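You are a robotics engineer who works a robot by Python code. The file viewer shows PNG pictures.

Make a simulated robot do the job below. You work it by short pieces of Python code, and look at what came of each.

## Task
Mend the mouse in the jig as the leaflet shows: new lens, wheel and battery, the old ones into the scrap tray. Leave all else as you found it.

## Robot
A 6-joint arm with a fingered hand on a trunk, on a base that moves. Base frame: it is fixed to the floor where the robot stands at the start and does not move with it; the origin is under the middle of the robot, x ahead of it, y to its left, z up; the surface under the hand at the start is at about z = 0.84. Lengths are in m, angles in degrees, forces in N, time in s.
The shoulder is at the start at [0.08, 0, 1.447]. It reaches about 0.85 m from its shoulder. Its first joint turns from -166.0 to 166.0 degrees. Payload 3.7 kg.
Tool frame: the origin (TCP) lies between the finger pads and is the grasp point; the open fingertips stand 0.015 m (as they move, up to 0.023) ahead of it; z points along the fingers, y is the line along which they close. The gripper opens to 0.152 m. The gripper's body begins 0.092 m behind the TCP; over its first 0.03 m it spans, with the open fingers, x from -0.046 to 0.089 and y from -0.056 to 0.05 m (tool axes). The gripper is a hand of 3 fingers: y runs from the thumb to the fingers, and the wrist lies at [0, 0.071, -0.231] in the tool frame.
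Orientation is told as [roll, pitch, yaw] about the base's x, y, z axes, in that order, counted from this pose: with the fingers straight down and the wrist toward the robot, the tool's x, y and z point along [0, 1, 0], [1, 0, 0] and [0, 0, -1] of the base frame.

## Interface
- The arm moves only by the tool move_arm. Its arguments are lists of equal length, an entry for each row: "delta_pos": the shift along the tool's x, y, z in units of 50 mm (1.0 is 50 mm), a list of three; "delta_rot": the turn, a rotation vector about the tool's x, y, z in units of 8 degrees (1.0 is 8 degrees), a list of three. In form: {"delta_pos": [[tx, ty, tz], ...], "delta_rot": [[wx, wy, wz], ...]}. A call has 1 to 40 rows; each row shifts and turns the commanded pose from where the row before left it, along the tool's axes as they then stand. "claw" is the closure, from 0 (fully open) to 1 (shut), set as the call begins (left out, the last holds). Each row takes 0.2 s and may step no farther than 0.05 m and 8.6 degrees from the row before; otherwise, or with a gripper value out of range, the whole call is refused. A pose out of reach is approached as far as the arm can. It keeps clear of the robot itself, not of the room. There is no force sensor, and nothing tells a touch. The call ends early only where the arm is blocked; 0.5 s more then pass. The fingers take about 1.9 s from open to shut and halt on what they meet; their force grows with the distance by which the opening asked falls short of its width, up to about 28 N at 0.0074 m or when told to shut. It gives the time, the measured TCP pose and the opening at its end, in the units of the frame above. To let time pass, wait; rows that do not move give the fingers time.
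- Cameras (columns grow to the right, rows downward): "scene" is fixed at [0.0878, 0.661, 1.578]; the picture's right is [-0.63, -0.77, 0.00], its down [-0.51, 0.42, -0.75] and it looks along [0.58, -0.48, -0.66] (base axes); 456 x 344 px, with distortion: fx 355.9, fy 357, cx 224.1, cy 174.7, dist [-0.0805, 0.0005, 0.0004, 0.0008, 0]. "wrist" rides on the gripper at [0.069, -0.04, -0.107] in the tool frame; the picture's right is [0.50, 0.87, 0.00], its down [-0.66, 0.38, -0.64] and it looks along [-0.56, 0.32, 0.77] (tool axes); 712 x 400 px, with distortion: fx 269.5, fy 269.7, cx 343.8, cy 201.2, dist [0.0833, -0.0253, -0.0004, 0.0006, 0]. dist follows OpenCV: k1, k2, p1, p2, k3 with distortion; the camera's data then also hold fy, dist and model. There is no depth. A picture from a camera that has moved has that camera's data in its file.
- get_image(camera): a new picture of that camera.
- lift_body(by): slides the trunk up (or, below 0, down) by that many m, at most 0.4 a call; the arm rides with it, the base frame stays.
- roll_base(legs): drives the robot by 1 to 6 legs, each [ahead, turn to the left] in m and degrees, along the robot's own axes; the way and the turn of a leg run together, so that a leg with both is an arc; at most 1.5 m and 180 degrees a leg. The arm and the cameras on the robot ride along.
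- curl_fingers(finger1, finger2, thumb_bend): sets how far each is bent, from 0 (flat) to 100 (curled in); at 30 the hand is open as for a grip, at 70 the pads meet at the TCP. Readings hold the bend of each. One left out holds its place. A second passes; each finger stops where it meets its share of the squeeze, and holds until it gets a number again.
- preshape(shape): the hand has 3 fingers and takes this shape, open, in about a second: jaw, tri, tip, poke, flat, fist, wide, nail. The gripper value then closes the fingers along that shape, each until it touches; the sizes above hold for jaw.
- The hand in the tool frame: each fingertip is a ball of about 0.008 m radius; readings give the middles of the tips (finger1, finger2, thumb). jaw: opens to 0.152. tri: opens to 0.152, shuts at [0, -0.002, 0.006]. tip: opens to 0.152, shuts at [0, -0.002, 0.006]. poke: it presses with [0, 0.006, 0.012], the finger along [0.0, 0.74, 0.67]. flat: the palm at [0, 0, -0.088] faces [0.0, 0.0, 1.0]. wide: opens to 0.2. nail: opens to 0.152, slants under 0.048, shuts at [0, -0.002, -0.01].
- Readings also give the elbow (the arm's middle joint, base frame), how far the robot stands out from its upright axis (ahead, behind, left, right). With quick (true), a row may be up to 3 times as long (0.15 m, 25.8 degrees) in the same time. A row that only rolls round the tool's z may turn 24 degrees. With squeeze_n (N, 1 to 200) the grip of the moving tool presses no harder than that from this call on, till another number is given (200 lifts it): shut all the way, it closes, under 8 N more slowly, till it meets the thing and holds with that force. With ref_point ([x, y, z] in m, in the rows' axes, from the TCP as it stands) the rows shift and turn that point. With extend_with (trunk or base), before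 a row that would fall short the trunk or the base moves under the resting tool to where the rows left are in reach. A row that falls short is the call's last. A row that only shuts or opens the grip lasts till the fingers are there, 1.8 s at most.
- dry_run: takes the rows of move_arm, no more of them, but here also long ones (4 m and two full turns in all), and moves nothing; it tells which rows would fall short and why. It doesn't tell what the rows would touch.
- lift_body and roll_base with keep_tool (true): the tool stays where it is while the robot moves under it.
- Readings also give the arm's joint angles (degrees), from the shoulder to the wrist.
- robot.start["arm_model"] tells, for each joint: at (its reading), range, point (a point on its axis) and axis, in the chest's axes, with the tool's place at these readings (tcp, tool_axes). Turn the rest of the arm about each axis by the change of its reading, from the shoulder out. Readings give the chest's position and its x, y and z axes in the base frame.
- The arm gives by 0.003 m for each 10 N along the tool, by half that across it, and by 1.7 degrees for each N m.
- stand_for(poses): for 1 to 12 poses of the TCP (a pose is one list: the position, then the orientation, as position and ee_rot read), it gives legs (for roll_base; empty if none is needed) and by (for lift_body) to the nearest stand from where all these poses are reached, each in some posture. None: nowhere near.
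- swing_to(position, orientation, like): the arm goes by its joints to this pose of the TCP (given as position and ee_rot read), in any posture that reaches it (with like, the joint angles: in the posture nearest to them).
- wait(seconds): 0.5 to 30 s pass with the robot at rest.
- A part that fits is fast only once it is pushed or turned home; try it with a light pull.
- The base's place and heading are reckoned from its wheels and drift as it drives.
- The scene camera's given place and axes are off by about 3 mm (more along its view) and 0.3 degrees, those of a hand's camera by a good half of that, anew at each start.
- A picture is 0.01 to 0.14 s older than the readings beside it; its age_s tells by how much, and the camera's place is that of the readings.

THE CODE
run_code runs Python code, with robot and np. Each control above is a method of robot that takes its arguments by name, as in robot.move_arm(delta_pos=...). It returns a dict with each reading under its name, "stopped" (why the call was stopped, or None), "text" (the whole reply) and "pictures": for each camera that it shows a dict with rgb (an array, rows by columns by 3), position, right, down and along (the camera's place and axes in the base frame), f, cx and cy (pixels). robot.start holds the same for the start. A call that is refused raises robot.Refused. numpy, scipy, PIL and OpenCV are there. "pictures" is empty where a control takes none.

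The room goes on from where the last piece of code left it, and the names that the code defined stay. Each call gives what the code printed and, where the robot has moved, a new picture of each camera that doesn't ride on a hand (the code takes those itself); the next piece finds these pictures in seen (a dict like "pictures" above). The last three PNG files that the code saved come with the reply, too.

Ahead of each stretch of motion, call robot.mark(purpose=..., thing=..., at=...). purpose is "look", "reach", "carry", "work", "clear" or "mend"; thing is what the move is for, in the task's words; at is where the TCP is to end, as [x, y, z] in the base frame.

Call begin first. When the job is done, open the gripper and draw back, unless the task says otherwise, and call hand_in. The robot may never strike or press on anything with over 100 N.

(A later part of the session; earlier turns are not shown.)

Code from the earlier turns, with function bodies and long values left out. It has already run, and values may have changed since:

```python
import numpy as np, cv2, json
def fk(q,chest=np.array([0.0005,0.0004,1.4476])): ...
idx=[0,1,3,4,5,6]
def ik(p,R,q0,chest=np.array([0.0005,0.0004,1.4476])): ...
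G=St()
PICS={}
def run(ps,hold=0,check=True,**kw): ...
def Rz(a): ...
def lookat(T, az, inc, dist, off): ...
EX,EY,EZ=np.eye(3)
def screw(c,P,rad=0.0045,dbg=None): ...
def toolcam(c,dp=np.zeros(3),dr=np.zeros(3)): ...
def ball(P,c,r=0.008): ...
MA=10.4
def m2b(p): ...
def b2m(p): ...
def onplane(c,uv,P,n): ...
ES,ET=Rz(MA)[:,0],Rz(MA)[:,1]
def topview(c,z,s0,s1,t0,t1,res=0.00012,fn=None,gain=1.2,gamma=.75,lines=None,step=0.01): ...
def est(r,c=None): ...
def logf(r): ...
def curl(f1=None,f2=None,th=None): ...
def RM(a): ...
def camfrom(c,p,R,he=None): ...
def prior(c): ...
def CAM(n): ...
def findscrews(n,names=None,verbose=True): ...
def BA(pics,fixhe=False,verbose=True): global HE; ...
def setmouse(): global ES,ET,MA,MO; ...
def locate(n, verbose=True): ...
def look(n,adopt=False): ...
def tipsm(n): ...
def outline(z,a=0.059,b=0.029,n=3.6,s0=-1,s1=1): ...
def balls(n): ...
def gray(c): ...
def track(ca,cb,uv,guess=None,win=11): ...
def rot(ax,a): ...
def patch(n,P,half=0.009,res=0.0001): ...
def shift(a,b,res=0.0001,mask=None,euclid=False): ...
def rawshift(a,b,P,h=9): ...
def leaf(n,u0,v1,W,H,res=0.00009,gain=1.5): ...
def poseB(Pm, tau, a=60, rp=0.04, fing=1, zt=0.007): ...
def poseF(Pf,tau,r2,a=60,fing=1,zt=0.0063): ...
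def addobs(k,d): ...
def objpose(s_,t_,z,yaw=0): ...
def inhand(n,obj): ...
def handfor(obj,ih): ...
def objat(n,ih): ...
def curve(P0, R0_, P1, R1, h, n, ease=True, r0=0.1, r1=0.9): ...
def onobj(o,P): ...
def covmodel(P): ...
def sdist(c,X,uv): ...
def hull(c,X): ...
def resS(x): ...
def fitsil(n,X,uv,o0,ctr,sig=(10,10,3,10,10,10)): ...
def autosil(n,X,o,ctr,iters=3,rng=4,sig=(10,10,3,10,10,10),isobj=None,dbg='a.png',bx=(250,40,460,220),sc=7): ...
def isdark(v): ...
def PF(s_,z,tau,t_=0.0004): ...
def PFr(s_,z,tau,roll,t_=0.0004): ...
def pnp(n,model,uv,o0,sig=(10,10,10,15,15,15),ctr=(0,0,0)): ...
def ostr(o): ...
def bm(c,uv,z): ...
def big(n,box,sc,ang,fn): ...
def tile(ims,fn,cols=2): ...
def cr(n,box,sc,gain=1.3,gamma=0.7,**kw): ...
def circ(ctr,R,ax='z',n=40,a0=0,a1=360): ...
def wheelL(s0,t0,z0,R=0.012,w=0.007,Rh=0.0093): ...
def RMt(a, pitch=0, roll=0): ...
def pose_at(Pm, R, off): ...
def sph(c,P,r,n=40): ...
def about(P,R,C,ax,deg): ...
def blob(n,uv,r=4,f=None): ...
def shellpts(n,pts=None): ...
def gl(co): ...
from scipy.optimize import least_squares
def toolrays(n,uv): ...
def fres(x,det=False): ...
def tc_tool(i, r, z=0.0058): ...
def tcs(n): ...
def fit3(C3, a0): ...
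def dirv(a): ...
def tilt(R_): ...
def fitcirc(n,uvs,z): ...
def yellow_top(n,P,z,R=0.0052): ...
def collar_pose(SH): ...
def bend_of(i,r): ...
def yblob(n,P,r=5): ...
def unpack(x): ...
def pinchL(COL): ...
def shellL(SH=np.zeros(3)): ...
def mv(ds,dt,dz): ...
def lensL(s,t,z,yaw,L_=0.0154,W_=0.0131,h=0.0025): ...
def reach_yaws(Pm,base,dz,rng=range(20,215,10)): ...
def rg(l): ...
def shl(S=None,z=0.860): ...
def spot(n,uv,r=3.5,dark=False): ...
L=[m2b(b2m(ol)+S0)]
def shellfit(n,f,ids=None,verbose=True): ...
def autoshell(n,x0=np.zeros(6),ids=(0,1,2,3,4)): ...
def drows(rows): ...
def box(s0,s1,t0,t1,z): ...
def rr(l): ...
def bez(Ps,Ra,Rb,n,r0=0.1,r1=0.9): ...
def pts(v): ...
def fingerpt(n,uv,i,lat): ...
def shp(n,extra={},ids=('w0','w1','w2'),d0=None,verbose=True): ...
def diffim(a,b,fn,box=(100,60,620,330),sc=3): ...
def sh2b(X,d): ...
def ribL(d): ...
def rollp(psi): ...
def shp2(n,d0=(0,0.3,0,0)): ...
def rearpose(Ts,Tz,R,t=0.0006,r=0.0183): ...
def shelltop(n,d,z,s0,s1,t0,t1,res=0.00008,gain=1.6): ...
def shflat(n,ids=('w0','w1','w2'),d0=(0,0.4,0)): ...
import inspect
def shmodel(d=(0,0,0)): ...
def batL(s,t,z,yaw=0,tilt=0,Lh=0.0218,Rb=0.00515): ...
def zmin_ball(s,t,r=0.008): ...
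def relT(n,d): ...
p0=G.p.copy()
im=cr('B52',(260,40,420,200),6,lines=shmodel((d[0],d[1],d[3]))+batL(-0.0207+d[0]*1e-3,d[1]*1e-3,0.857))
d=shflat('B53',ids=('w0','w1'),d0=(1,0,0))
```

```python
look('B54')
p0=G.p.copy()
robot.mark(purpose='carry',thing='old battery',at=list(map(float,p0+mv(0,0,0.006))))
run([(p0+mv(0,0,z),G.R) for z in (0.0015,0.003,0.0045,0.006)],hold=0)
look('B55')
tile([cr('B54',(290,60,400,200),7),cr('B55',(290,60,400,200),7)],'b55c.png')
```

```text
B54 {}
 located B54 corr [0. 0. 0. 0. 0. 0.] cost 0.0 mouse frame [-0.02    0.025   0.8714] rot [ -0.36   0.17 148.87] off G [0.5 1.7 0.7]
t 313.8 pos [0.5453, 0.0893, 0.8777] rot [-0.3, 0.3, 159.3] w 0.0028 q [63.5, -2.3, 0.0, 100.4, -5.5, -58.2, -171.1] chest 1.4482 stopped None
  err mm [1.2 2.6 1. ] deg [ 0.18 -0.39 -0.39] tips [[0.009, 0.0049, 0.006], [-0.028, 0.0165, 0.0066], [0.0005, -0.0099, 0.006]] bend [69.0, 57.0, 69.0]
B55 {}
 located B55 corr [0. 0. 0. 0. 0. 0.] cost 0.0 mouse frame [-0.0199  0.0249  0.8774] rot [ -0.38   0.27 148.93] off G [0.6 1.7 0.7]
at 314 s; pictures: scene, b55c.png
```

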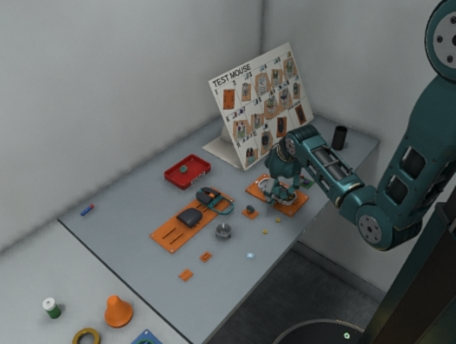

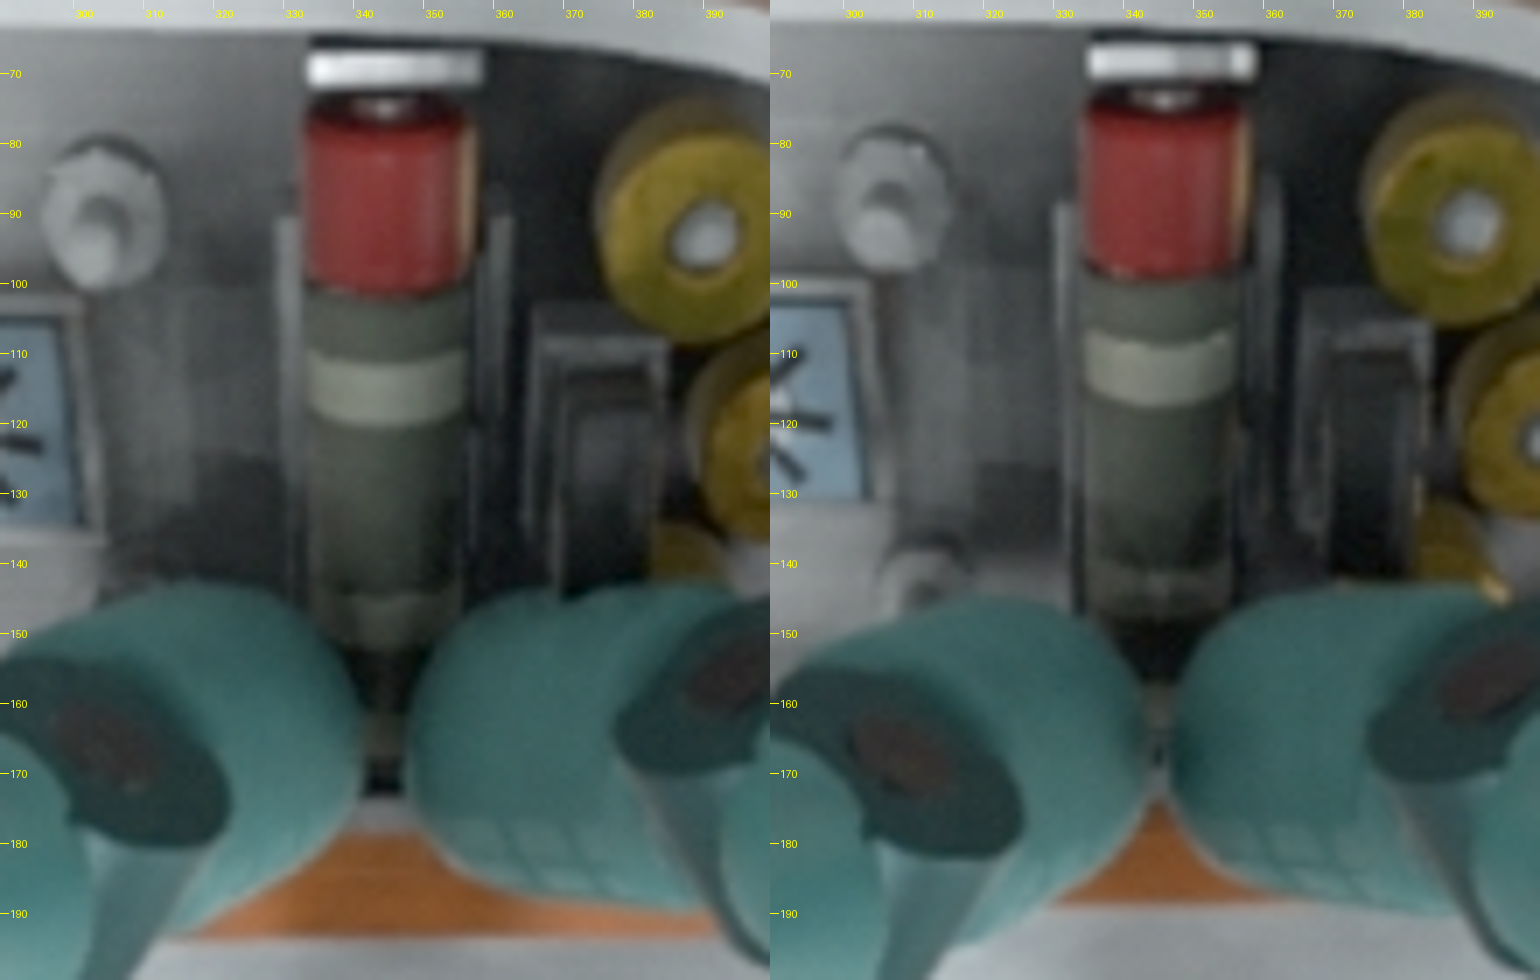

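```python
p0=G.p.copy()
pe=p0+mv(-0.0002,-0.0022,-0.0057)
robot.mark(purpose='mend',thing='old battery',at=list(map(float,pe)))
curl(67.8,58,67.8)
run([(p0+mv(-0.0002,-0.0022,z),G.R) for z in (-0.0005,-0.003,-0.005,-0.0057)],hold=1,squeeze_n=12)
look('B56');d=shflat('B56',ids=('w0','w1'),d0=(0.5,0,0));print(d)
print(np.round(relT('B56',d)*1000,1))
tile([cr('B52',(290,60,400,200),7),cr('B56',(290,60,400,200),7)],'b56c.png')
```

```text
t 314.7 pos [0.5449, 0.0894, 0.8772] rot [-0.3, 0.2, 159.3] w 0.0095 q [63.5, -2.3, 0.0, 100.3, -5.5, -58.2, -171.1] chest 1.4482 stopped None
  err mm [0.8 2.7 0.5] deg [ 0.21 -0.29 -0.39] tips [[0.0124, 0.0073, 0.0068], [-0.028, 0.0165, 0.0066], [0.0, -0.0141, 0.0057]] bend [67.0, 57.0, 66.0]
[(67.0, np.float64(0.0144), 0.0068), (57.0, np.float64(0.0325), 0.0066), (66.0, np.float64(0.0141), 0.0057)]
t 316.2 pos [0.5452, 0.0857, 0.8721] rot [-0.3, 0.3, 159.3] w 0.0076 q [63.8, -2.2, 0.0, 99.3, -5.3, -57.1, -171.4] chest 1.4477 stopped None
  err mm [0.9 1.2 1.1] deg [ 0.18 -0.39 -0.39] tips [[0.0107, 0.0059, 0.0056], [-0.028, 0.0165, 0.0066], [-0.0006, -0.0123, 0.0057]] bend [68.0, 57.0, 68.0]
B56 {'jFR': array([-0.4, -1. ])}
 located B56 corr [-0.   0.3  0.   0.  -0.   0.3] cost 0.3 mouse frame [-0.0203  0.0228  0.8722] rot [ -0.33   0.35 148.94] off G [0.4 1.7 1.2]
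[ 1.0502 -0.0841  0.     -0.4758]
[[-32.1  16.5 866.5]
 [-21.5  55.2 865.6]
 [-10.6  16.9 866.5]]
at 316 s; pictures: scene, b56c.png
```

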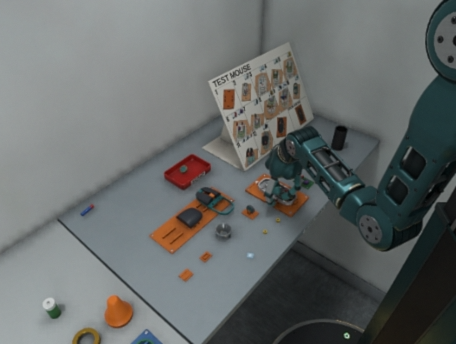

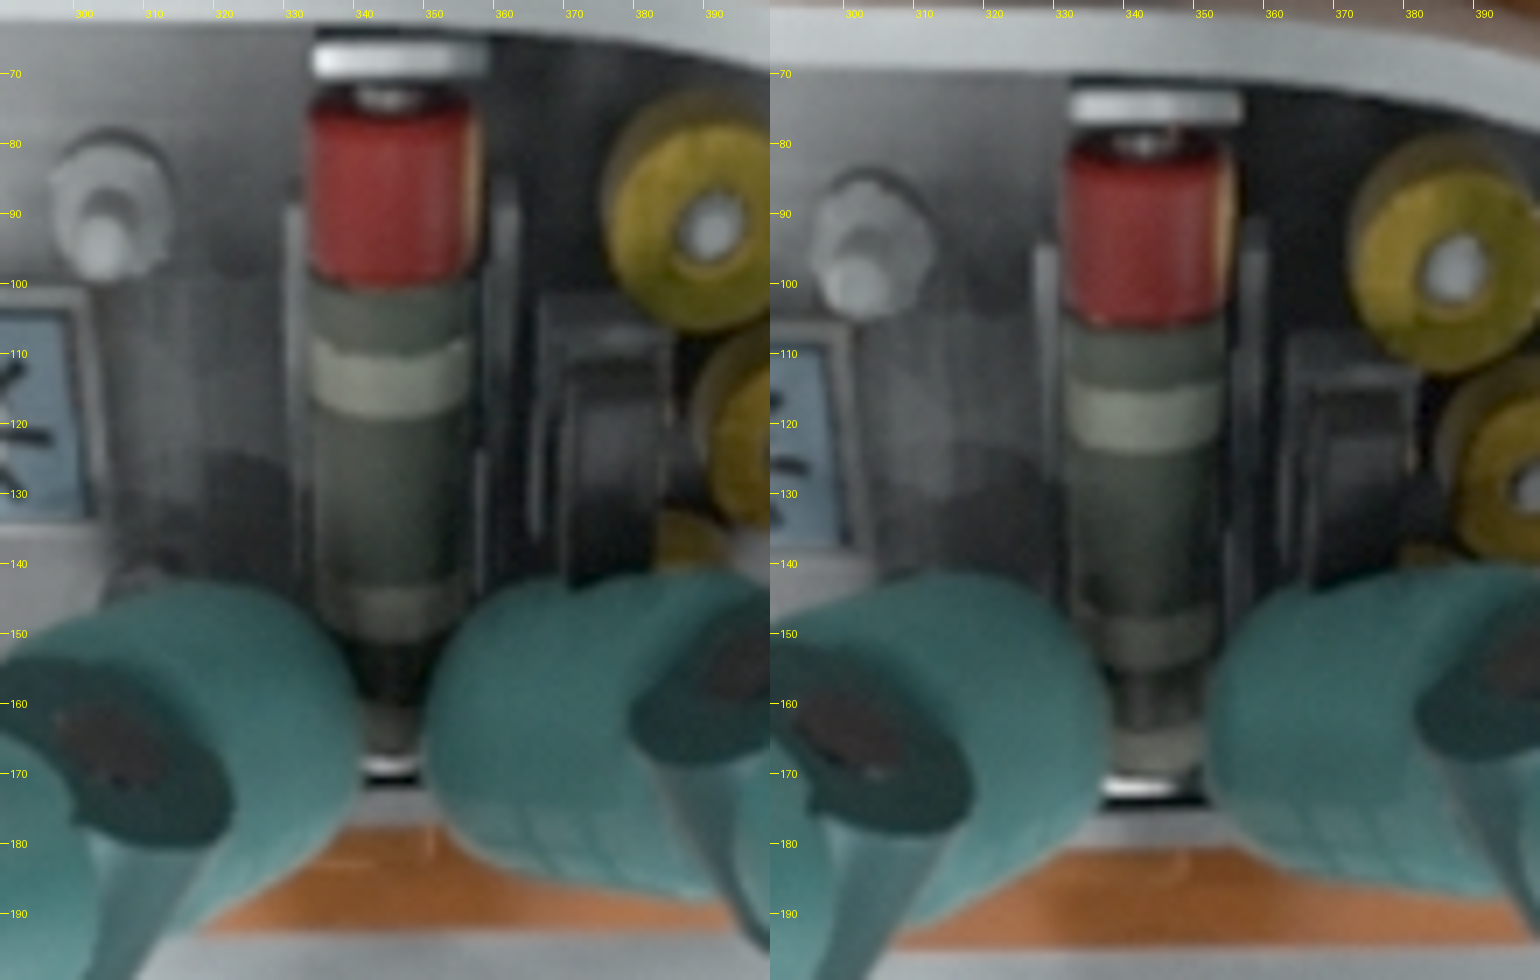

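```python
robot.mark(purpose='reach',thing='old battery',at=list(map(float,G.p)))
run([(G.p+mv(0.0004,0.0003,-0.0008),G.R)])
curl(72,58,72)
look('B57');d=shflat('B57',ids=('w0','w1'),d0=(0.8,0,0));print(d)
print(np.round(relT('B57',d)*1000,1))
tile([cr('B56',(290,60,400,200),7),cr('B57',(290,60,400,200),7)],'b57c.png')
```

```text
t 317.3 pos [0.5457, 0.0855, 0.8723] rot [-0.3, 0.5, 159.1] w 0.0069 q [63.9, -2.2, 0.0, 99.3, -5.4, -57.1, -171.4] chest 1.4477 stopped None
  err mm [1.  0.7 2.1] deg [ 0.1  -0.57 -0.59] tips [[0.0114, 0.0071, 0.0062], [-0.028, 0.0165, 0.0066], [-0.0003, -0.0114, 0.007]] bend [67.0, 57.0, 69.0]
t 318.3 pos [0.5453, 0.0865, 0.871] rot [-0.3, 0.4, 159.3] w 0.0004 q [63.8, -2.2, 0.0, 99.2, -5.4, -57.0, -171.4] chest 1.4477 stopped None
  err mm [0.6 1.7 0.8] deg [ 0.14 -0.48 -0.39] tips [[0.0078, 0.0045, 0.0057], [-0.028, 0.0165, 0.0066], [0.0004, -0.0093, 0.006]] bend [70.0, 57.0, 69.0]
[(70.0, np.float64(0.009), 0.0057), (57.0, np.float64(0.0325), 0.0066), (69.0, np.float64(0.0093), 0.006)]
B57 {'jFR': array([2.4, 2. ])}
 located B57 corr [ 0.5 -0.5  0.2 -0.2 -0.3 -0.3] cost 1.5 mouse frame [-0.0198  0.0223  0.8714] rot [ -0.3    0.38 148.87] off G [0.6 0.9 1.2]
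[ 1.0812 -0.0521  0.     -0.7112]
[[-29.   17.7 865.7]
 [-21.2  54.6 864.9]
 [-13.3  17.1 865.5]]
at 318 s; pictures: scene, b57c.png
```

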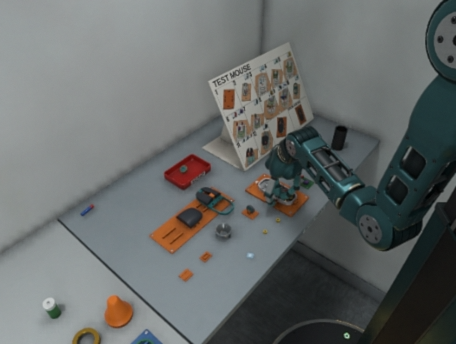

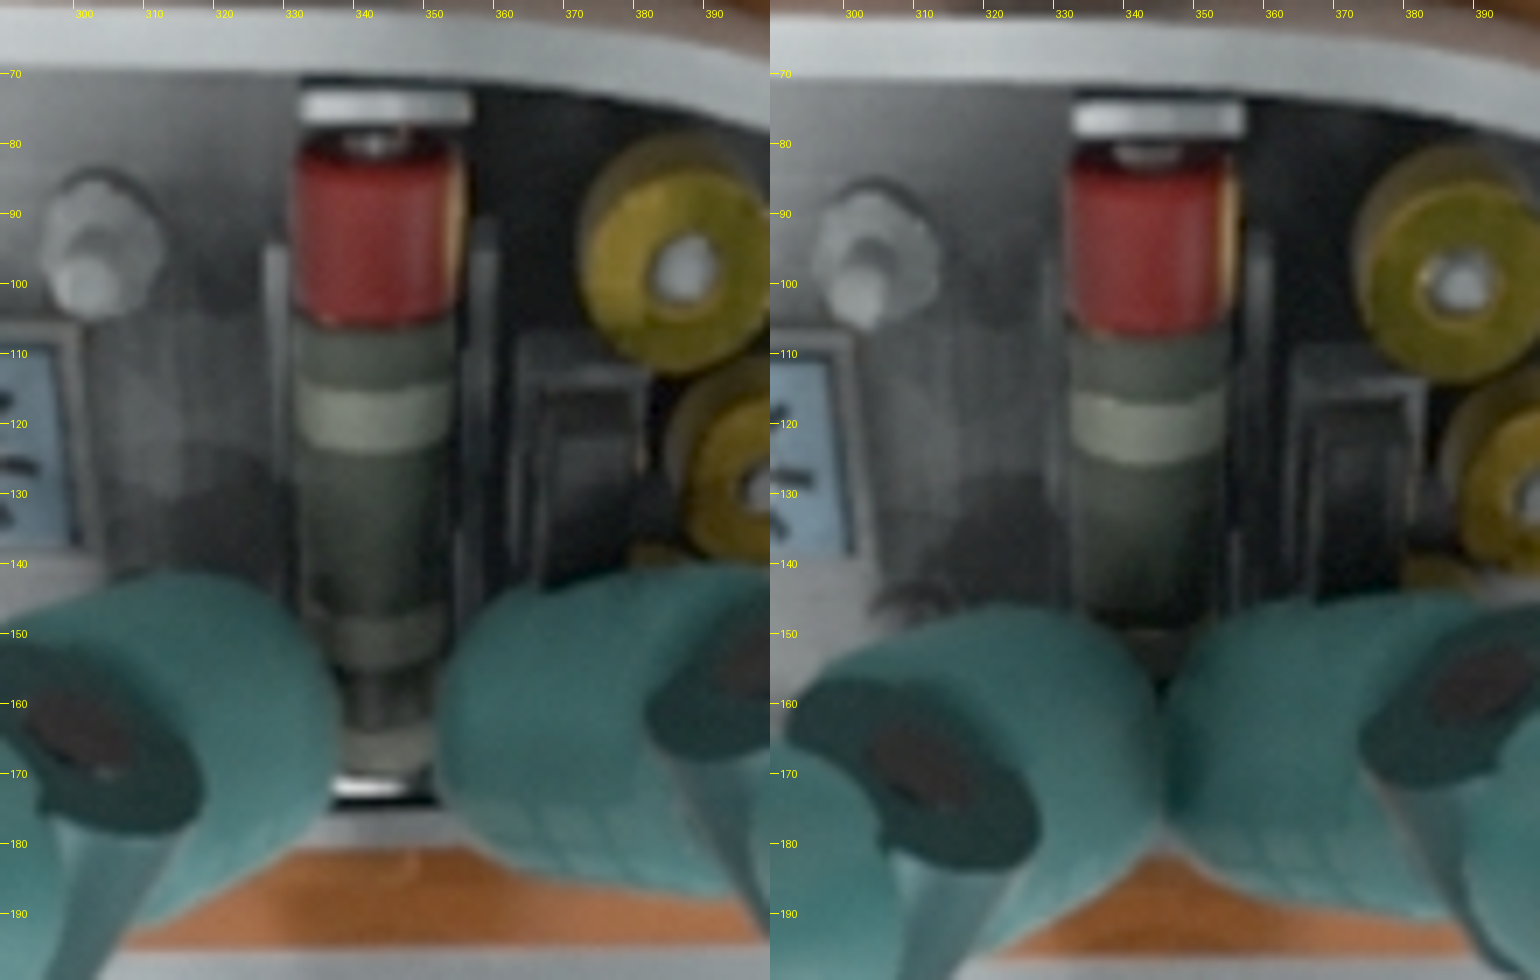

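```python
look('B58')
tile([cr('B56',(315,95,375,180),11,gain=2.2,gamma=0.6),cr('B58',(315,95,375,180),11,gain=2.2,gamma=0.6)],'b58c.png')
for n in ('B53','B55','B56','B57','B58'):
    a=PICS[n]['rgb'].astype(float)
    x=343 if n in('B56','B57','B58') else 345
    col=a[60:185,x-2:x+3].mean(1).mean(1)
    print(n,np.round(col[40:]).astype(int).tolist())
```

```text
B58 {'jFR': array([2.4, 2. ])}
 located B58 corr [ 0.5 -0.5  0.2 -0.2 -0.3 -0.3] cost 1.5 mouse frame [-0.0198  0.0223  0.8714] rot [ -0.3    0.38 148.87] off G [0.6 0.9 1.2]
B53 [37, 30, 31, 32, 36, 39, 40, 40, 40, 40, 39, 43, 64, 78, 79, 77, 76, 75, 75, 73, 60, 41, 35, 35, 34, 33, 34, 33, 32, 32, 31, 31, 31, 30, 29, 28, 26, 25, 24, 22, 22, 21, 21, 20, 20, 28, 32, 31, 29, 26, 24, 22, 16, 9, 8, 8, 8, 8, 8, 8, 9, 10, 15, 17, 19, 21, 22, 23, 17, 14, 16, 10, 8, 21, 45, 60, 62, 62, 60, 51, 45, 44, 43, 44, 48]
B55 [28, 34, 37, 38, 38, 37, 36, 35, 36, 51, 66, 68, 66, 65, 64, 63, 63, 55, 35, 28, 28, 27, 27, 27, 27, 26, 26, 25, 25, 25, 25, 24, 23, 21, 18, 16, 15, 15, 14, 13, 13, 18, 27, 27, 24, 17, 14, 13, 7, 3, 3, 3, 4, 4, 5, 5, 5, 10, 19, 22, 24, 26, 27, 26, 21, 22, 21, 20, 22, 27, 36, 38, 40, 42, 40, 35, 35, 34, 34, 39, 40, 39, 40, 41, 42]
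B56 [30, 29, 30, 31, 30, 24, 19, 23, 30, 33, 34, 33, 33, 32, 31, 34, 52, 63, 64, 63, 63, 62, 62, 61, 47, 32, 30, 30, 29, 29, 27, 28, 27, 26, 25, 24, 23, 23, 22, 21, 21, 21, 21, 21, 20, 19, 18, 18, 23, 29, 30, 30, 29, 29, 27, 21, 15, 15, 18, 19, 20, 22, 23, 24, 29, 43, 47, 47, 49, 50, 40, 76, 134, 74, 5, 18, 47, 59, 60, 60, 58, 43, 35, 38, 40]
B57 [34, 33, 33, 33, 34, 35, 31, 26, 28, 32, 36, 36, 37, 37, 35, 34, 33, 40, 62, 66, 65, 64, 63, 62, 63, 60, 40, 29, 28, 29, 28, 27, 26, 25, 23, 21, 19, 18, 15, 14, 13, 12, 10, 9, 9, 7, 7, 4, 3, 5, 14, 11, 9, 10, 10, 12, 13, 14, 16, 17, 18, 19, 20, 20, 21, 22, 22, 24, 25, 26, 27, 29, 31, 31, 34, 37, 41, 46, 51, 54, 57, 56, 50, 42, 38]
B58 [31, 31, 31, 31, 32, 33, 29, 24, 26, 30, 33, 34, 35, 34, 33, 33, 30, 37, 59, 62, 61, 61, 59, 59, 59, 56, 38, 27, 26, 27, 26, 25, 24, 23, 22, 20, 18, 16, 14, 13, 11, 10, 10, 8, 8, 7, 6, 4, 3, 5, 12, 10, 8, 9, 10, 11, 12, 12, 14, 16, 16, 17, 18, 18, 19, 20, 20, 22, 22, 24, 26, 27, 29, 30, 32, 35, 39, 43, 47, 50, 53, 53, 46, 39, 35]
at 318 s; pictures: b58c.png
```

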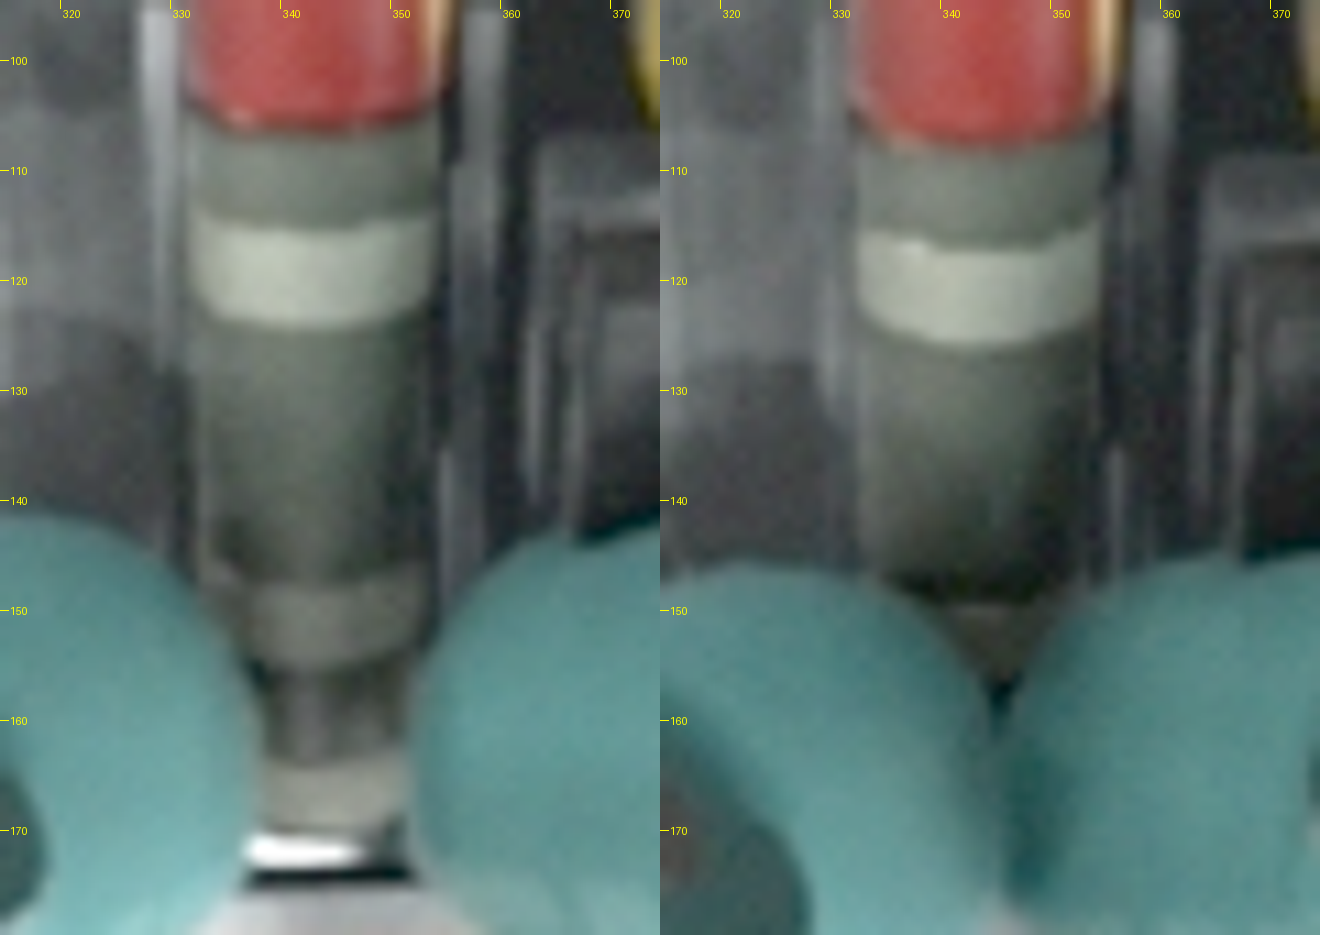

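```python
p0=G.p.copy()
robot.mark(purpose='carry',thing='old battery',at=list(map(float,p0+mv(0,0,0.006))))
run([(p0+mv(0,0,z),G.R) for z in (0.002,0.004,0.006)],hold=0)
look('B59')
tile([cr('B58',(290,60,400,200),7,gain=1.8),cr('B59',(290,60,400,200),7,gain=1.8)],'b59c.png')
```

```text
t 319.2 pos [0.546, 0.0861, 0.8766] rot [-0.3, 0.2, 159.4] w 0.0 q [63.8, -2.2, 0.0, 100.2, -5.3, -58.0, -171.4] chest 1.4479 stopped None
  err mm [1.3 1.3 0.4] deg [ 0.21 -0.29 -0.29] tips [[0.0058, 0.0049, 0.0055], [-0.028, 0.0165, 0.0066], [0.0004, -0.0093, 0.006]] bend [71.0, 57.0, 69.0]
B59 {}
 located B59 corr [0. 0. 0. 0. 0. 0.] cost 0.0 mouse frame [-0.0195  0.0226  0.8756] rot [ -0.34   0.2  148.98] off G [ 0.8  1.2 -0.6]
at 319 s; pictures: scene, b59c.png
```

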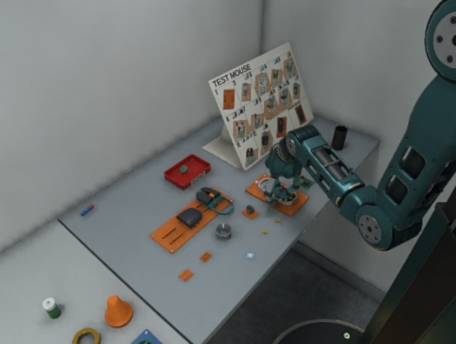

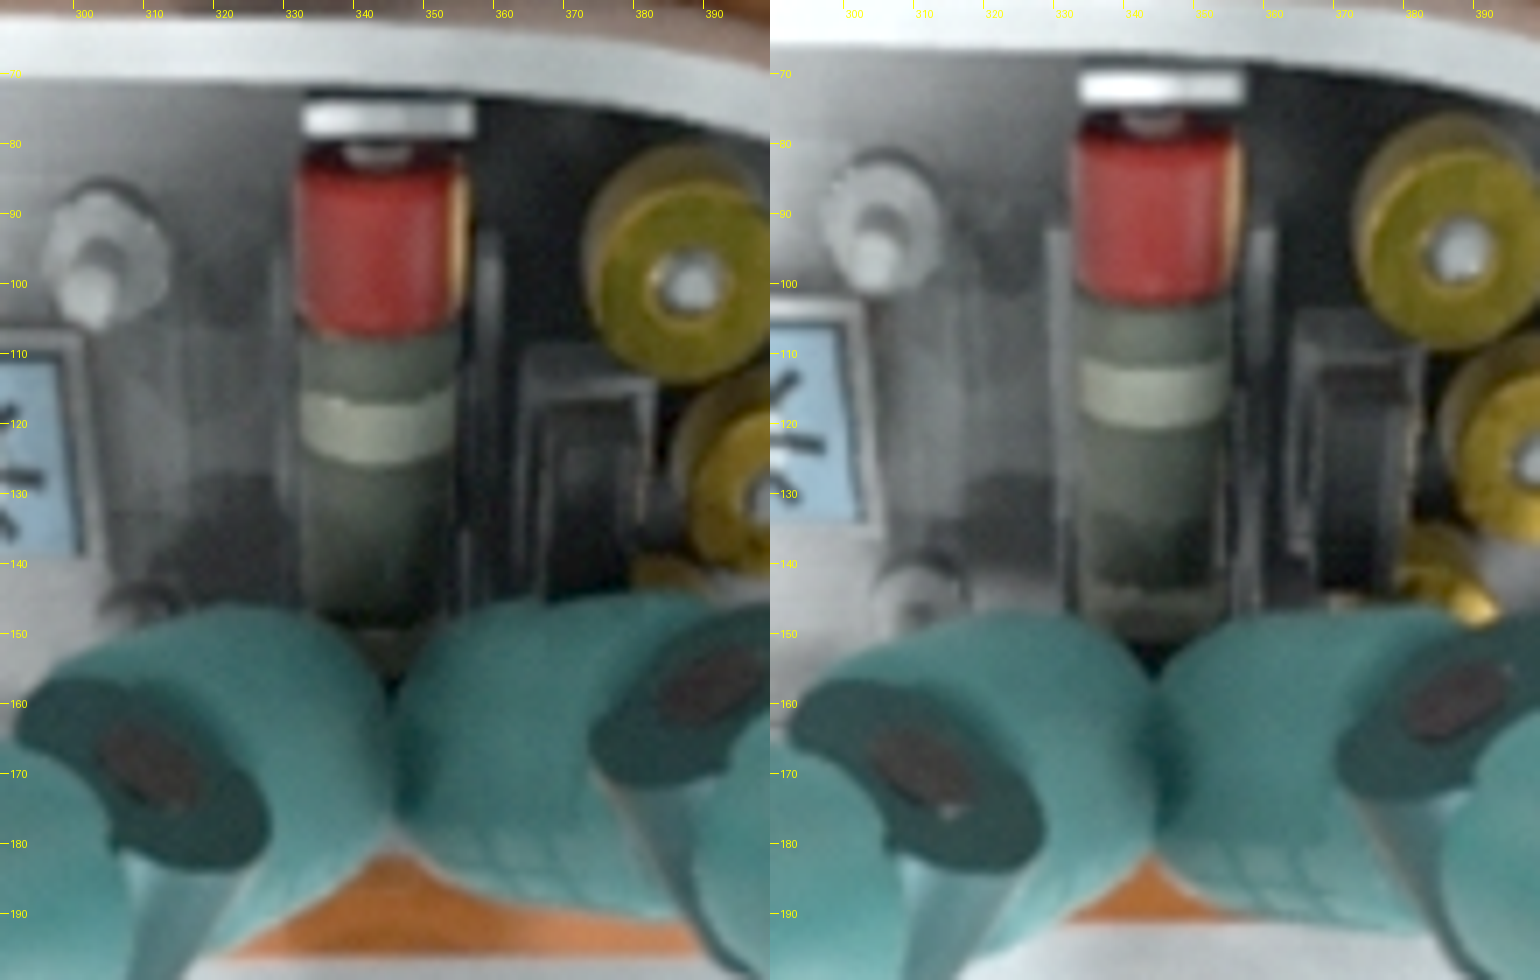

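```python
ims=[np.array(topview(CAM(n),0.860,-0.075,0.075,-0.05,0.05,res=0.00016,gain=1.5)) for n in ('B47','B27','R0')]
tile(ims,'tv.png',cols=3)
print(type(L), [np.array(l[0] if isinstance(l,tuple) else l).shape for l in L] if isinstance(L,list) else L)
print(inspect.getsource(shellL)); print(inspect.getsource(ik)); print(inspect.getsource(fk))
```

```text
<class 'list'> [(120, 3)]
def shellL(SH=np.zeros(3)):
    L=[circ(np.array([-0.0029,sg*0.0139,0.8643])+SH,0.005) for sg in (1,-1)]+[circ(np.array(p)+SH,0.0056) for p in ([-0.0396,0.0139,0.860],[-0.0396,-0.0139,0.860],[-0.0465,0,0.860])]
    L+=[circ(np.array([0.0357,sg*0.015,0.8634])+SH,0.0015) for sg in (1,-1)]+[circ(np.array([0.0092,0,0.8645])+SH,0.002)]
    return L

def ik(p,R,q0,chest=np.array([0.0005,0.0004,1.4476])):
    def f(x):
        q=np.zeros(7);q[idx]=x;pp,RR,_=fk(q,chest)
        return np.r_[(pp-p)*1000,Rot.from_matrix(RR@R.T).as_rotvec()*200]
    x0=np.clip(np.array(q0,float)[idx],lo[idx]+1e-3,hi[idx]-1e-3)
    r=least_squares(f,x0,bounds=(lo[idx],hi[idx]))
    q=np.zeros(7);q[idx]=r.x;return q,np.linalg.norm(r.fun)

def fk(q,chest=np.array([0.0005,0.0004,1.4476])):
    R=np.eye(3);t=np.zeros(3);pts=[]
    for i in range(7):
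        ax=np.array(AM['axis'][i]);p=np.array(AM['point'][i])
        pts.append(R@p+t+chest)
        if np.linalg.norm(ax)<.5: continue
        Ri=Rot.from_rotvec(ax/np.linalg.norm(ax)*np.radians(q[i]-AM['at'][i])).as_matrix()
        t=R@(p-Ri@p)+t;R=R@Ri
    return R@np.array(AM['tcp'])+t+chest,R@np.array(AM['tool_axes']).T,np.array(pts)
at 319 s; pictures: tv.png
```

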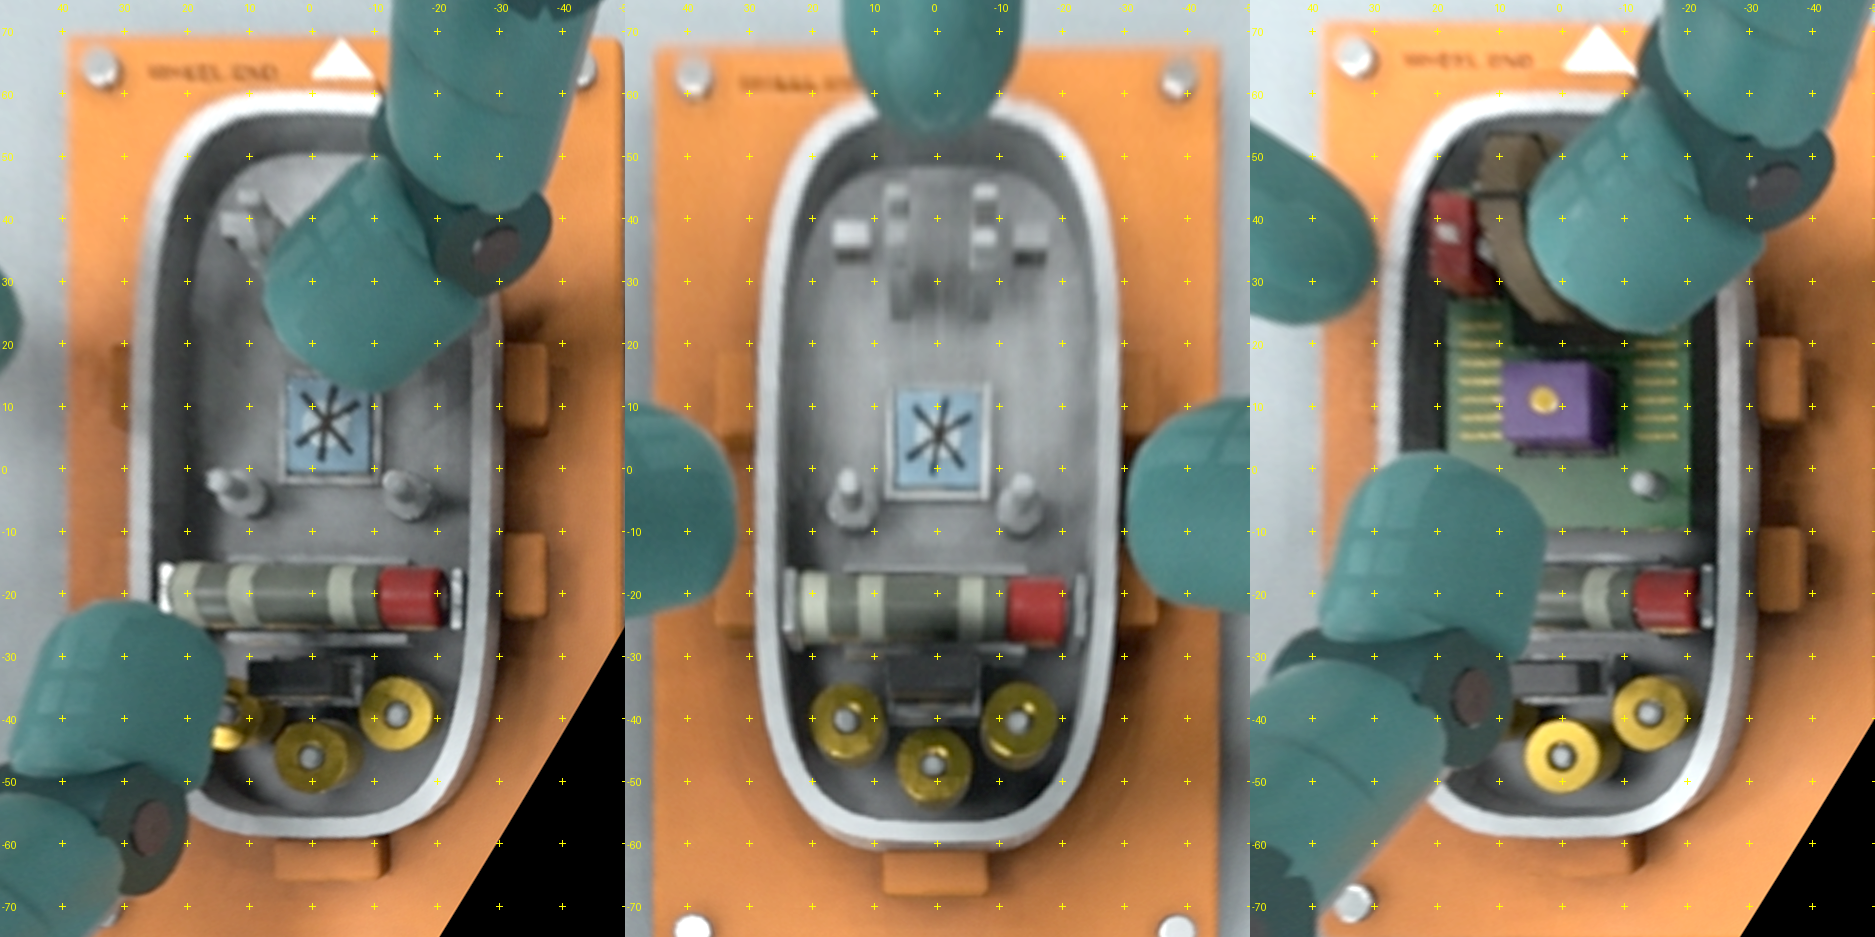

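```python
B0=(0.1471,0.1152,50.4)
Rg=RMt(120,1.7); pg=m2b(np.array([-0.0232,0,0.8663]))
def ikall(p,R,base=B0,dz=0,n=30,seed=0):
    rs=np.random.RandomState(seed);Rzb=Rz(base[2]);pl=Rzb.T@(np.array(p)-np.array([base[0],base[1],0]));Rl=Rzb.T@R
    az=np.degrees(np.arctan2(pl[1],pl[0]-0.08));out=[]
    for k in range(n):
        qs=[-az+rs.uniform(-20,20),rs.uniform(0,60),0,rs.uniform(30,110),rs.uniform(-160,160),rs.uniform(-110,50),rs.uniform(-170,170)]
        q,e=ik(pl,Rl,qs,np.array([0,0,1.4476+dz]))
        if e<0.5 and not any(np.abs(q-o).max()<2 for o in out): out.append(q)
    return out
def Rshell(delta,tau): return rot(EZ,180+delta)@rot(ET,tau)
for delta in (-90,-60,-30,-15,0,15,30):
    for dz in (0,-0.1):
        sol=ikall(m2b(np.array([0.29,0.095,0.947])),Rshell(delta,100)@Rg,dz=dz,n=12)
        print(delta,dz,[np.round(q[idx]).astype(int).tolist() for q in sol])
print(ikall(pg,Rg,n=12))
```

```text
-90 0 []
-90 -0.1 []
-60 0 []
-60 -0.1 []
-30 0 []
-30 -0.1 [[42, 23, 50, 141, -10, -83], [42, 23, 50, -39, 10, 97]]
-15 0 []
-15 -0.1 [[51, 22, 51, 101, -31, -49], [51, 22, 51, -79, 31, 131]]
0 0 []
0 -0.1 [[59, 29, 38, 95, -53, -52], [59, 29, 38, -85, 53, 128]]
15 0 []
15 -0.1 []
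30 0 []
30 -0.1 []
[array([  61.1236,    2.6304,    0.    ,   92.7351,  -26.7532,  -66.1542, -137.1267])]
at 319 s; pictures: none, as the robot has not moved
```

```python
def ikseq(rows,q,base=B0,dz=0):
    Rzb=Rz(base[2]);out=[]
    for p,R in rows:
        q,e=ik(Rzb.T@(p-np.array([base[0],base[1],0])),Rzb.T@R,q,np.array([0,0,1.4476+dz]));out.append((q.copy(),e))
    return out
def fkb(q,base=B0,dz=0):
    p,R,pts_=fk(q,np.array([0,0,1.4476+dz]));Rzb=Rz(base[2]);o=np.array([base[0],base[1],0])
    return Rzb@p+o,Rzb@R,pts_@Rzb.T+o
def gdir(R):
    Rs=R@Rg.T; g_=Rz(MA).T@(Rs.T@np.array([0,0,-1.]))
    return np.degrees(np.arccos(-g_[2])),np.degrees(np.arctan2(g_[1],g_[0]))
for dz in (-0.12,-0.16,-0.2):
    print('dz',dz,'jig',[np.round(q[idx]).astype(int).tolist() for q in ikall(pg,Rg,dz=dz,n=8)],[np.round(q[idx]).astype(int).tolist() for q in ikall(pg+[0,0,0.08],Rg,dz=dz,n=8)])
    for delta in (-45,-30,-20,-10,0):
        o=[]
        for tau in (60,80,100,106):
            sol=[q for q in ikall(m2b(np.array([0.29,0.095,0.947])),Rshell(delta,tau)@Rg,dz=dz,n=8) if q[5]<0]
            o.append([np.round(q[idx]).astype(int).tolist() for q in sol])
        print('  ',delta,o)
```

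```text
dz -0.12 jig [[61, 6, 115, -24, -90, -148]] [[61, 14, 125, -25, -105, -156]]
   -45 [[[39, 30, 77, 1, -56, 87]], [[35, 24, 70, -20, -32, 94]], [], []]
   -30 [[[45, 27, 81, 19, -62, 64]], [[43, 20, 77, 18, -34, 52]], [[42, 21, 58, 108, -7, -50]], [[42, 24, 47, 156, -16, -102]]]
   -20 [[[49, 27, 81, 29, -68, 50]], [[49, 19, 78, 37, -42, 30]], [[48, 20, 59, 92, -22, -37]], [[48, 23, 49, 120, -26, -69]]]
   -10 [[[54, 28, 79, 38, -74, 37]], [[54, 21, 76, 50, -52, 14]], [[54, 22, 56, 90, -38, -38]], [[54, 25, 45, 108, -40, -61]]]
   0 [[[57, 32, 73, 44, -81, 26]], [[59, 24, 70, 58, -63, 1]], [[59, 26, 49, 90, -53, -43]], [[59, 31, 34, 103, -55, -62]]]
dz -0.16 jig [[61, 10, 120, -25, -97, -152]] [[61, 19, 128, -27, -113, -160]]
   -45 [[[39, 31, 83, 1, -64, 87]], [[35, 24, 79, -16, -40, 89]], [[34, 24, 62, -73, -17, 134]], [[35, 26, 53, -112, -18, 170]]]
   -30 [[[45, 29, 87, 18, -69, 67]], [[43, 20, 85, 15, -42, 56]], [[42, 19, 70, 39, -10, 19]], [[42, 20, 62, 117, -7, -61]]]
   -20 [[[49, 29, 87, 28, -74, 54]], [[49, 20, 86, 33, -49, 37]], [[48, 18, 71, 69, -24, -12]], [[48, 19, 64, 96, -22, -42]]]
   -10 [[[54, 30, 85, 37, -80, 42]], [[54, 21, 84, 46, -57, 21]], [[54, 19, 69, 77, -39, -22]], [[54, 21, 61, 93, -38, -42]]]
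   0 [[[57, 33, 79, 44, -87, 31]], [[59, 24, 79, 55, -67, 9]], [[59, 23, 63, 82, -53, -29]], [[59, 25, 54, 93, -53, -45]]]
dz -0.2 jig [[61, 14, 125, -25, -105, -156]] []
   -45 [[[39, 34, 88, 1, -71, 87]], [[35, 25, 85, -14, -48, 86]], [[34, 23, 72, -49, -22, 109]], [[35, 24, 65, -78, -17, 135]]]
   -30 [[[45, 31, 92, 17, -76, 69]], [[43, 22, 92, 13, -50, 58]], [[42, 18, 80, 21, -18, 38]], [[42, 19, 74, 45, -9, 11]]]
   -20 [[[49, 31, 92, 27, -81, 57]], [[49, 21, 93, 29, -56, 42]], [[48, 17, 81, 53, -28, 6]], [[48, 18, 75, 73, -23, -18]]]
   -10 [[[54, 33, 89, 36, -86, 47]], [[54, 22, 91, 43, -63, 28]], [[54, 19, 79, 67, -42, -9]], [[54, 20, 72, 81, -38, -26]]]
   0 [[[57, 35, 84, 43, -92, 36]], [[59, 25, 85, 53, -72, 16]], [[59, 22, 73, 75, -55, -18]], [[59, 23, 66, 85, -53, -32]]]
at 319 s; pictures: none, as the robot has not moved
```

```python
DZ=-0.16
def ikpos(p,qw,q,dz=DZ,base=B0):
    def f(x):
        qq=q.copy();qq[[0,1,3]]=x;qq[4:]=qw;return (fkb(qq,base,dz)[0]-p)*1000
    r=least_squares(f,q[[0,1,3]]);qq=q.copy();qq[[0,1,3]]=r.x;qq[4:]=qw;return qq,np.linalg.norm(r.fun)
def handpts():
    P=[]
    a=np.linspace(0,2*np.pi,16,endpoint=False)
    for z,cy,r in ((-0.092,0,0.056),(-0.141,0,0.056),(-0.177,0.026,0.05),(-0.231,0.071,0.062)):
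        P+=[[r*np.cos(x),cy+r*np.sin(x),z] for x in a]
    P+=[[0.089,-0.052,-0.107],[0.06,-0.075,-0.107],[0.095,-0.02,-0.107]]
    for az in (30,150,270):
        for r,z in ((0.052,0.014),(0.085,-0.045)): P.append([r*np.cos(np.radians(az)),r*np.sin(np.radians(az)),z])
    return np.array(P)
HP=handpts()
SHP=np.array([[0.0595*np.sign(np.cos(x))*abs(np.cos(x))**0.6,0.029*np.sign(np.sin(x))*abs(np.sin(x))**0.6,z] for x in np.linspace(0,2*np.pi,24,endpoint=False) for z in (0.8474,0.860)])
SHT=(m2b(SHP)-pg)@Rg   # shell in tool frame
def clear(p,R):
    H=b2m(p+HP@R.T);S=b2m(p+SHT@R.T);A=np.r_[H,S]
    sel=(A[:,0]>0.13+(A[:,2]-0.84)*0.547-0.02)&(A[:,2]<1.13)
    return H[:,2].min(),S[:,2].min(),(A[sel,1].min() if sel.any() else 9)
pA=pg+np.array([0,0,0.03])
qA=[q for q in ikall(pA,Rg,dz=DZ,n=8)][0]
delta=-12
pB=m2b(np.array([0.285,0.10,0.962]));RB=Rshell(delta,68)@Rg
qB=[q for q in ikall(pB,RB,dz=DZ,n=8) if q[5]<0][0]
print(qA[idx].round(),qB[idx].round())
N=24;q=qA.copy()
Ps=[pA,pA+[0,0,0.10],m2b(np.array([0.16,0.11,1.02])),pB]
for k,(p,_) in enumerate(bez(Ps,Rg,RB,N)):
    u=(k+1)/N;w=u*u*(3-2*u)*0.5+0.5*u
    q,e=ikpos(p,qA[4:]+(qB[4:]-qA[4:])*w,q);pp,RR,_=fkb(q,dz=DZ)
    print(k,np.round(b2m(p),3),q[idx].round(),round(e,1),np.round(gdir(RR)),np.round(clear(pp,RR),3))
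```

```text
[  61.   13.  124.  -25. -103. -155.] [ 52.  25.  91.  36. -73.  40.]
0 [-0.022  0.001  0.908] [  63.   11.  129.  -24. -103. -150.] 0.0 [   7. -172.] [0.89  0.885 9.   ]
1 [-0.02   0.002  0.92 ] [  64.    9.  133.  -22. -102. -145.] 0.0 [  13. -167.] [0.896 0.893 9.   ]
2 [-0.015  0.005  0.93 ] [  66.    8.  136.  -20. -101. -138.] 0.0 [  20. -161.] [0.902 0.9   9.   ]
3 [-0.009  0.008  0.94 ] [  67.    6.  139.  -18. -100. -131.] 0.0 [  27. -155.] [0.907 0.906 9.   ]
4 [-0.002  0.012  0.949] [  68.    5.  140.  -15.  -99. -124.] 0.0 [  33. -149.] [0.914 0.913 9.   ]
5 [0.007 0.017 0.957] [  69.    4.  141.  -13.  -97. -115.] 0.0 [  40. -143.] [0.921 0.919 9.   ]
6 [0.018 0.022 0.964] [  70.    2.  141.  -10.  -96. -106.] 0.0 [  47. -136.] [0.928 0.925 9.   ]
7 [0.029 0.028 0.971] [ 71.   1. 141.  -7. -94. -97.] 0.0 [  53. -129.] [0.937 0.932 9.   ]
8 [0.041 0.034 0.976] [ 71.   1. 140.  -4. -93. -87.] 0.0 [  60. -121.] [0.944 0.938 9.   ]
9 [0.055 0.041 0.981] [ 71.  -0. 138.  -1. -91. -77.] 0.0 [  65. -113.] [0.934 0.945 9.   ]
10 [0.069 0.047 0.985] [ 70.  -0. 136.   2. -90. -67.] 0.0 [  71. -105.] [0.927 0.951 9.   ]
11 [0.084 0.054 0.988] [ 69.  -0. 134.   5. -88. -57.] 0.0 [ 76. -96.] [0.922 0.956 9.   ]
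12 [0.1   0.06  0.991] [ 67.  -0. 131.   9. -86. -47.] 0.0 [ 80. -87.] [0.917 0.957 9.   ]
13 [0.116 0.067 0.992] [ 65.   1. 129.  12. -85. -37.] 0.0 [ 83. -77.] [0.916 0.951 9.   ]
14 [0.133 0.073 0.993] [ 63.   2. 126.  15. -83. -27.] 0.0 [ 85. -68.] [0.912 0.943 9.   ]
15 [0.15  0.079 0.993] [ 61.   3. 123.  18. -82. -17.] 0.0 [ 86. -58.] [0.91  0.934 0.016]
16 [0.167 0.084 0.992] [ 59.   5. 119.  21. -80.  -8.] 0.0 [ 87. -49.] [0.911 0.926 0.012]
17 [0.184 0.089 0.99 ] [ 58.   7. 116.  24. -79.   1.] 0.0 [ 86. -40.] [0.913 0.917 0.023]
18 [0.201 0.093 0.988] [ 56.  10. 113.  26. -78.   9.] 0.0 [ 84. -31.] [0.917 0.91  0.034]
19 [0.219 0.096 0.984] [ 55.  13. 109.  29. -76.  17.] 0.0 [ 82. -24.] [0.922 0.902 0.043]
20 [0.236 0.099 0.98 ] [ 54.  15. 105.  31. -75.  24.] 0.0 [ 79. -16.] [0.927 0.896 0.047]
21 [0.253 0.1   0.975] [ 53.  18. 101.  33. -74.  30.] 0.0 [ 75. -10.] [0.932 0.89  0.031]
22 [0.269 0.101 0.969] [ 53.  22.  96.  35. -73.  36.] 0.0 [72. -5.] [0.936 0.885 0.036]
23 [0.285 0.1   0.962] [ 52.  25.  91.  36. -73.  40.] 0.0 [68.  0.] [0.933 0.878 0.04 ]
at 319 s; pictures: none, as the robot has not moved
```

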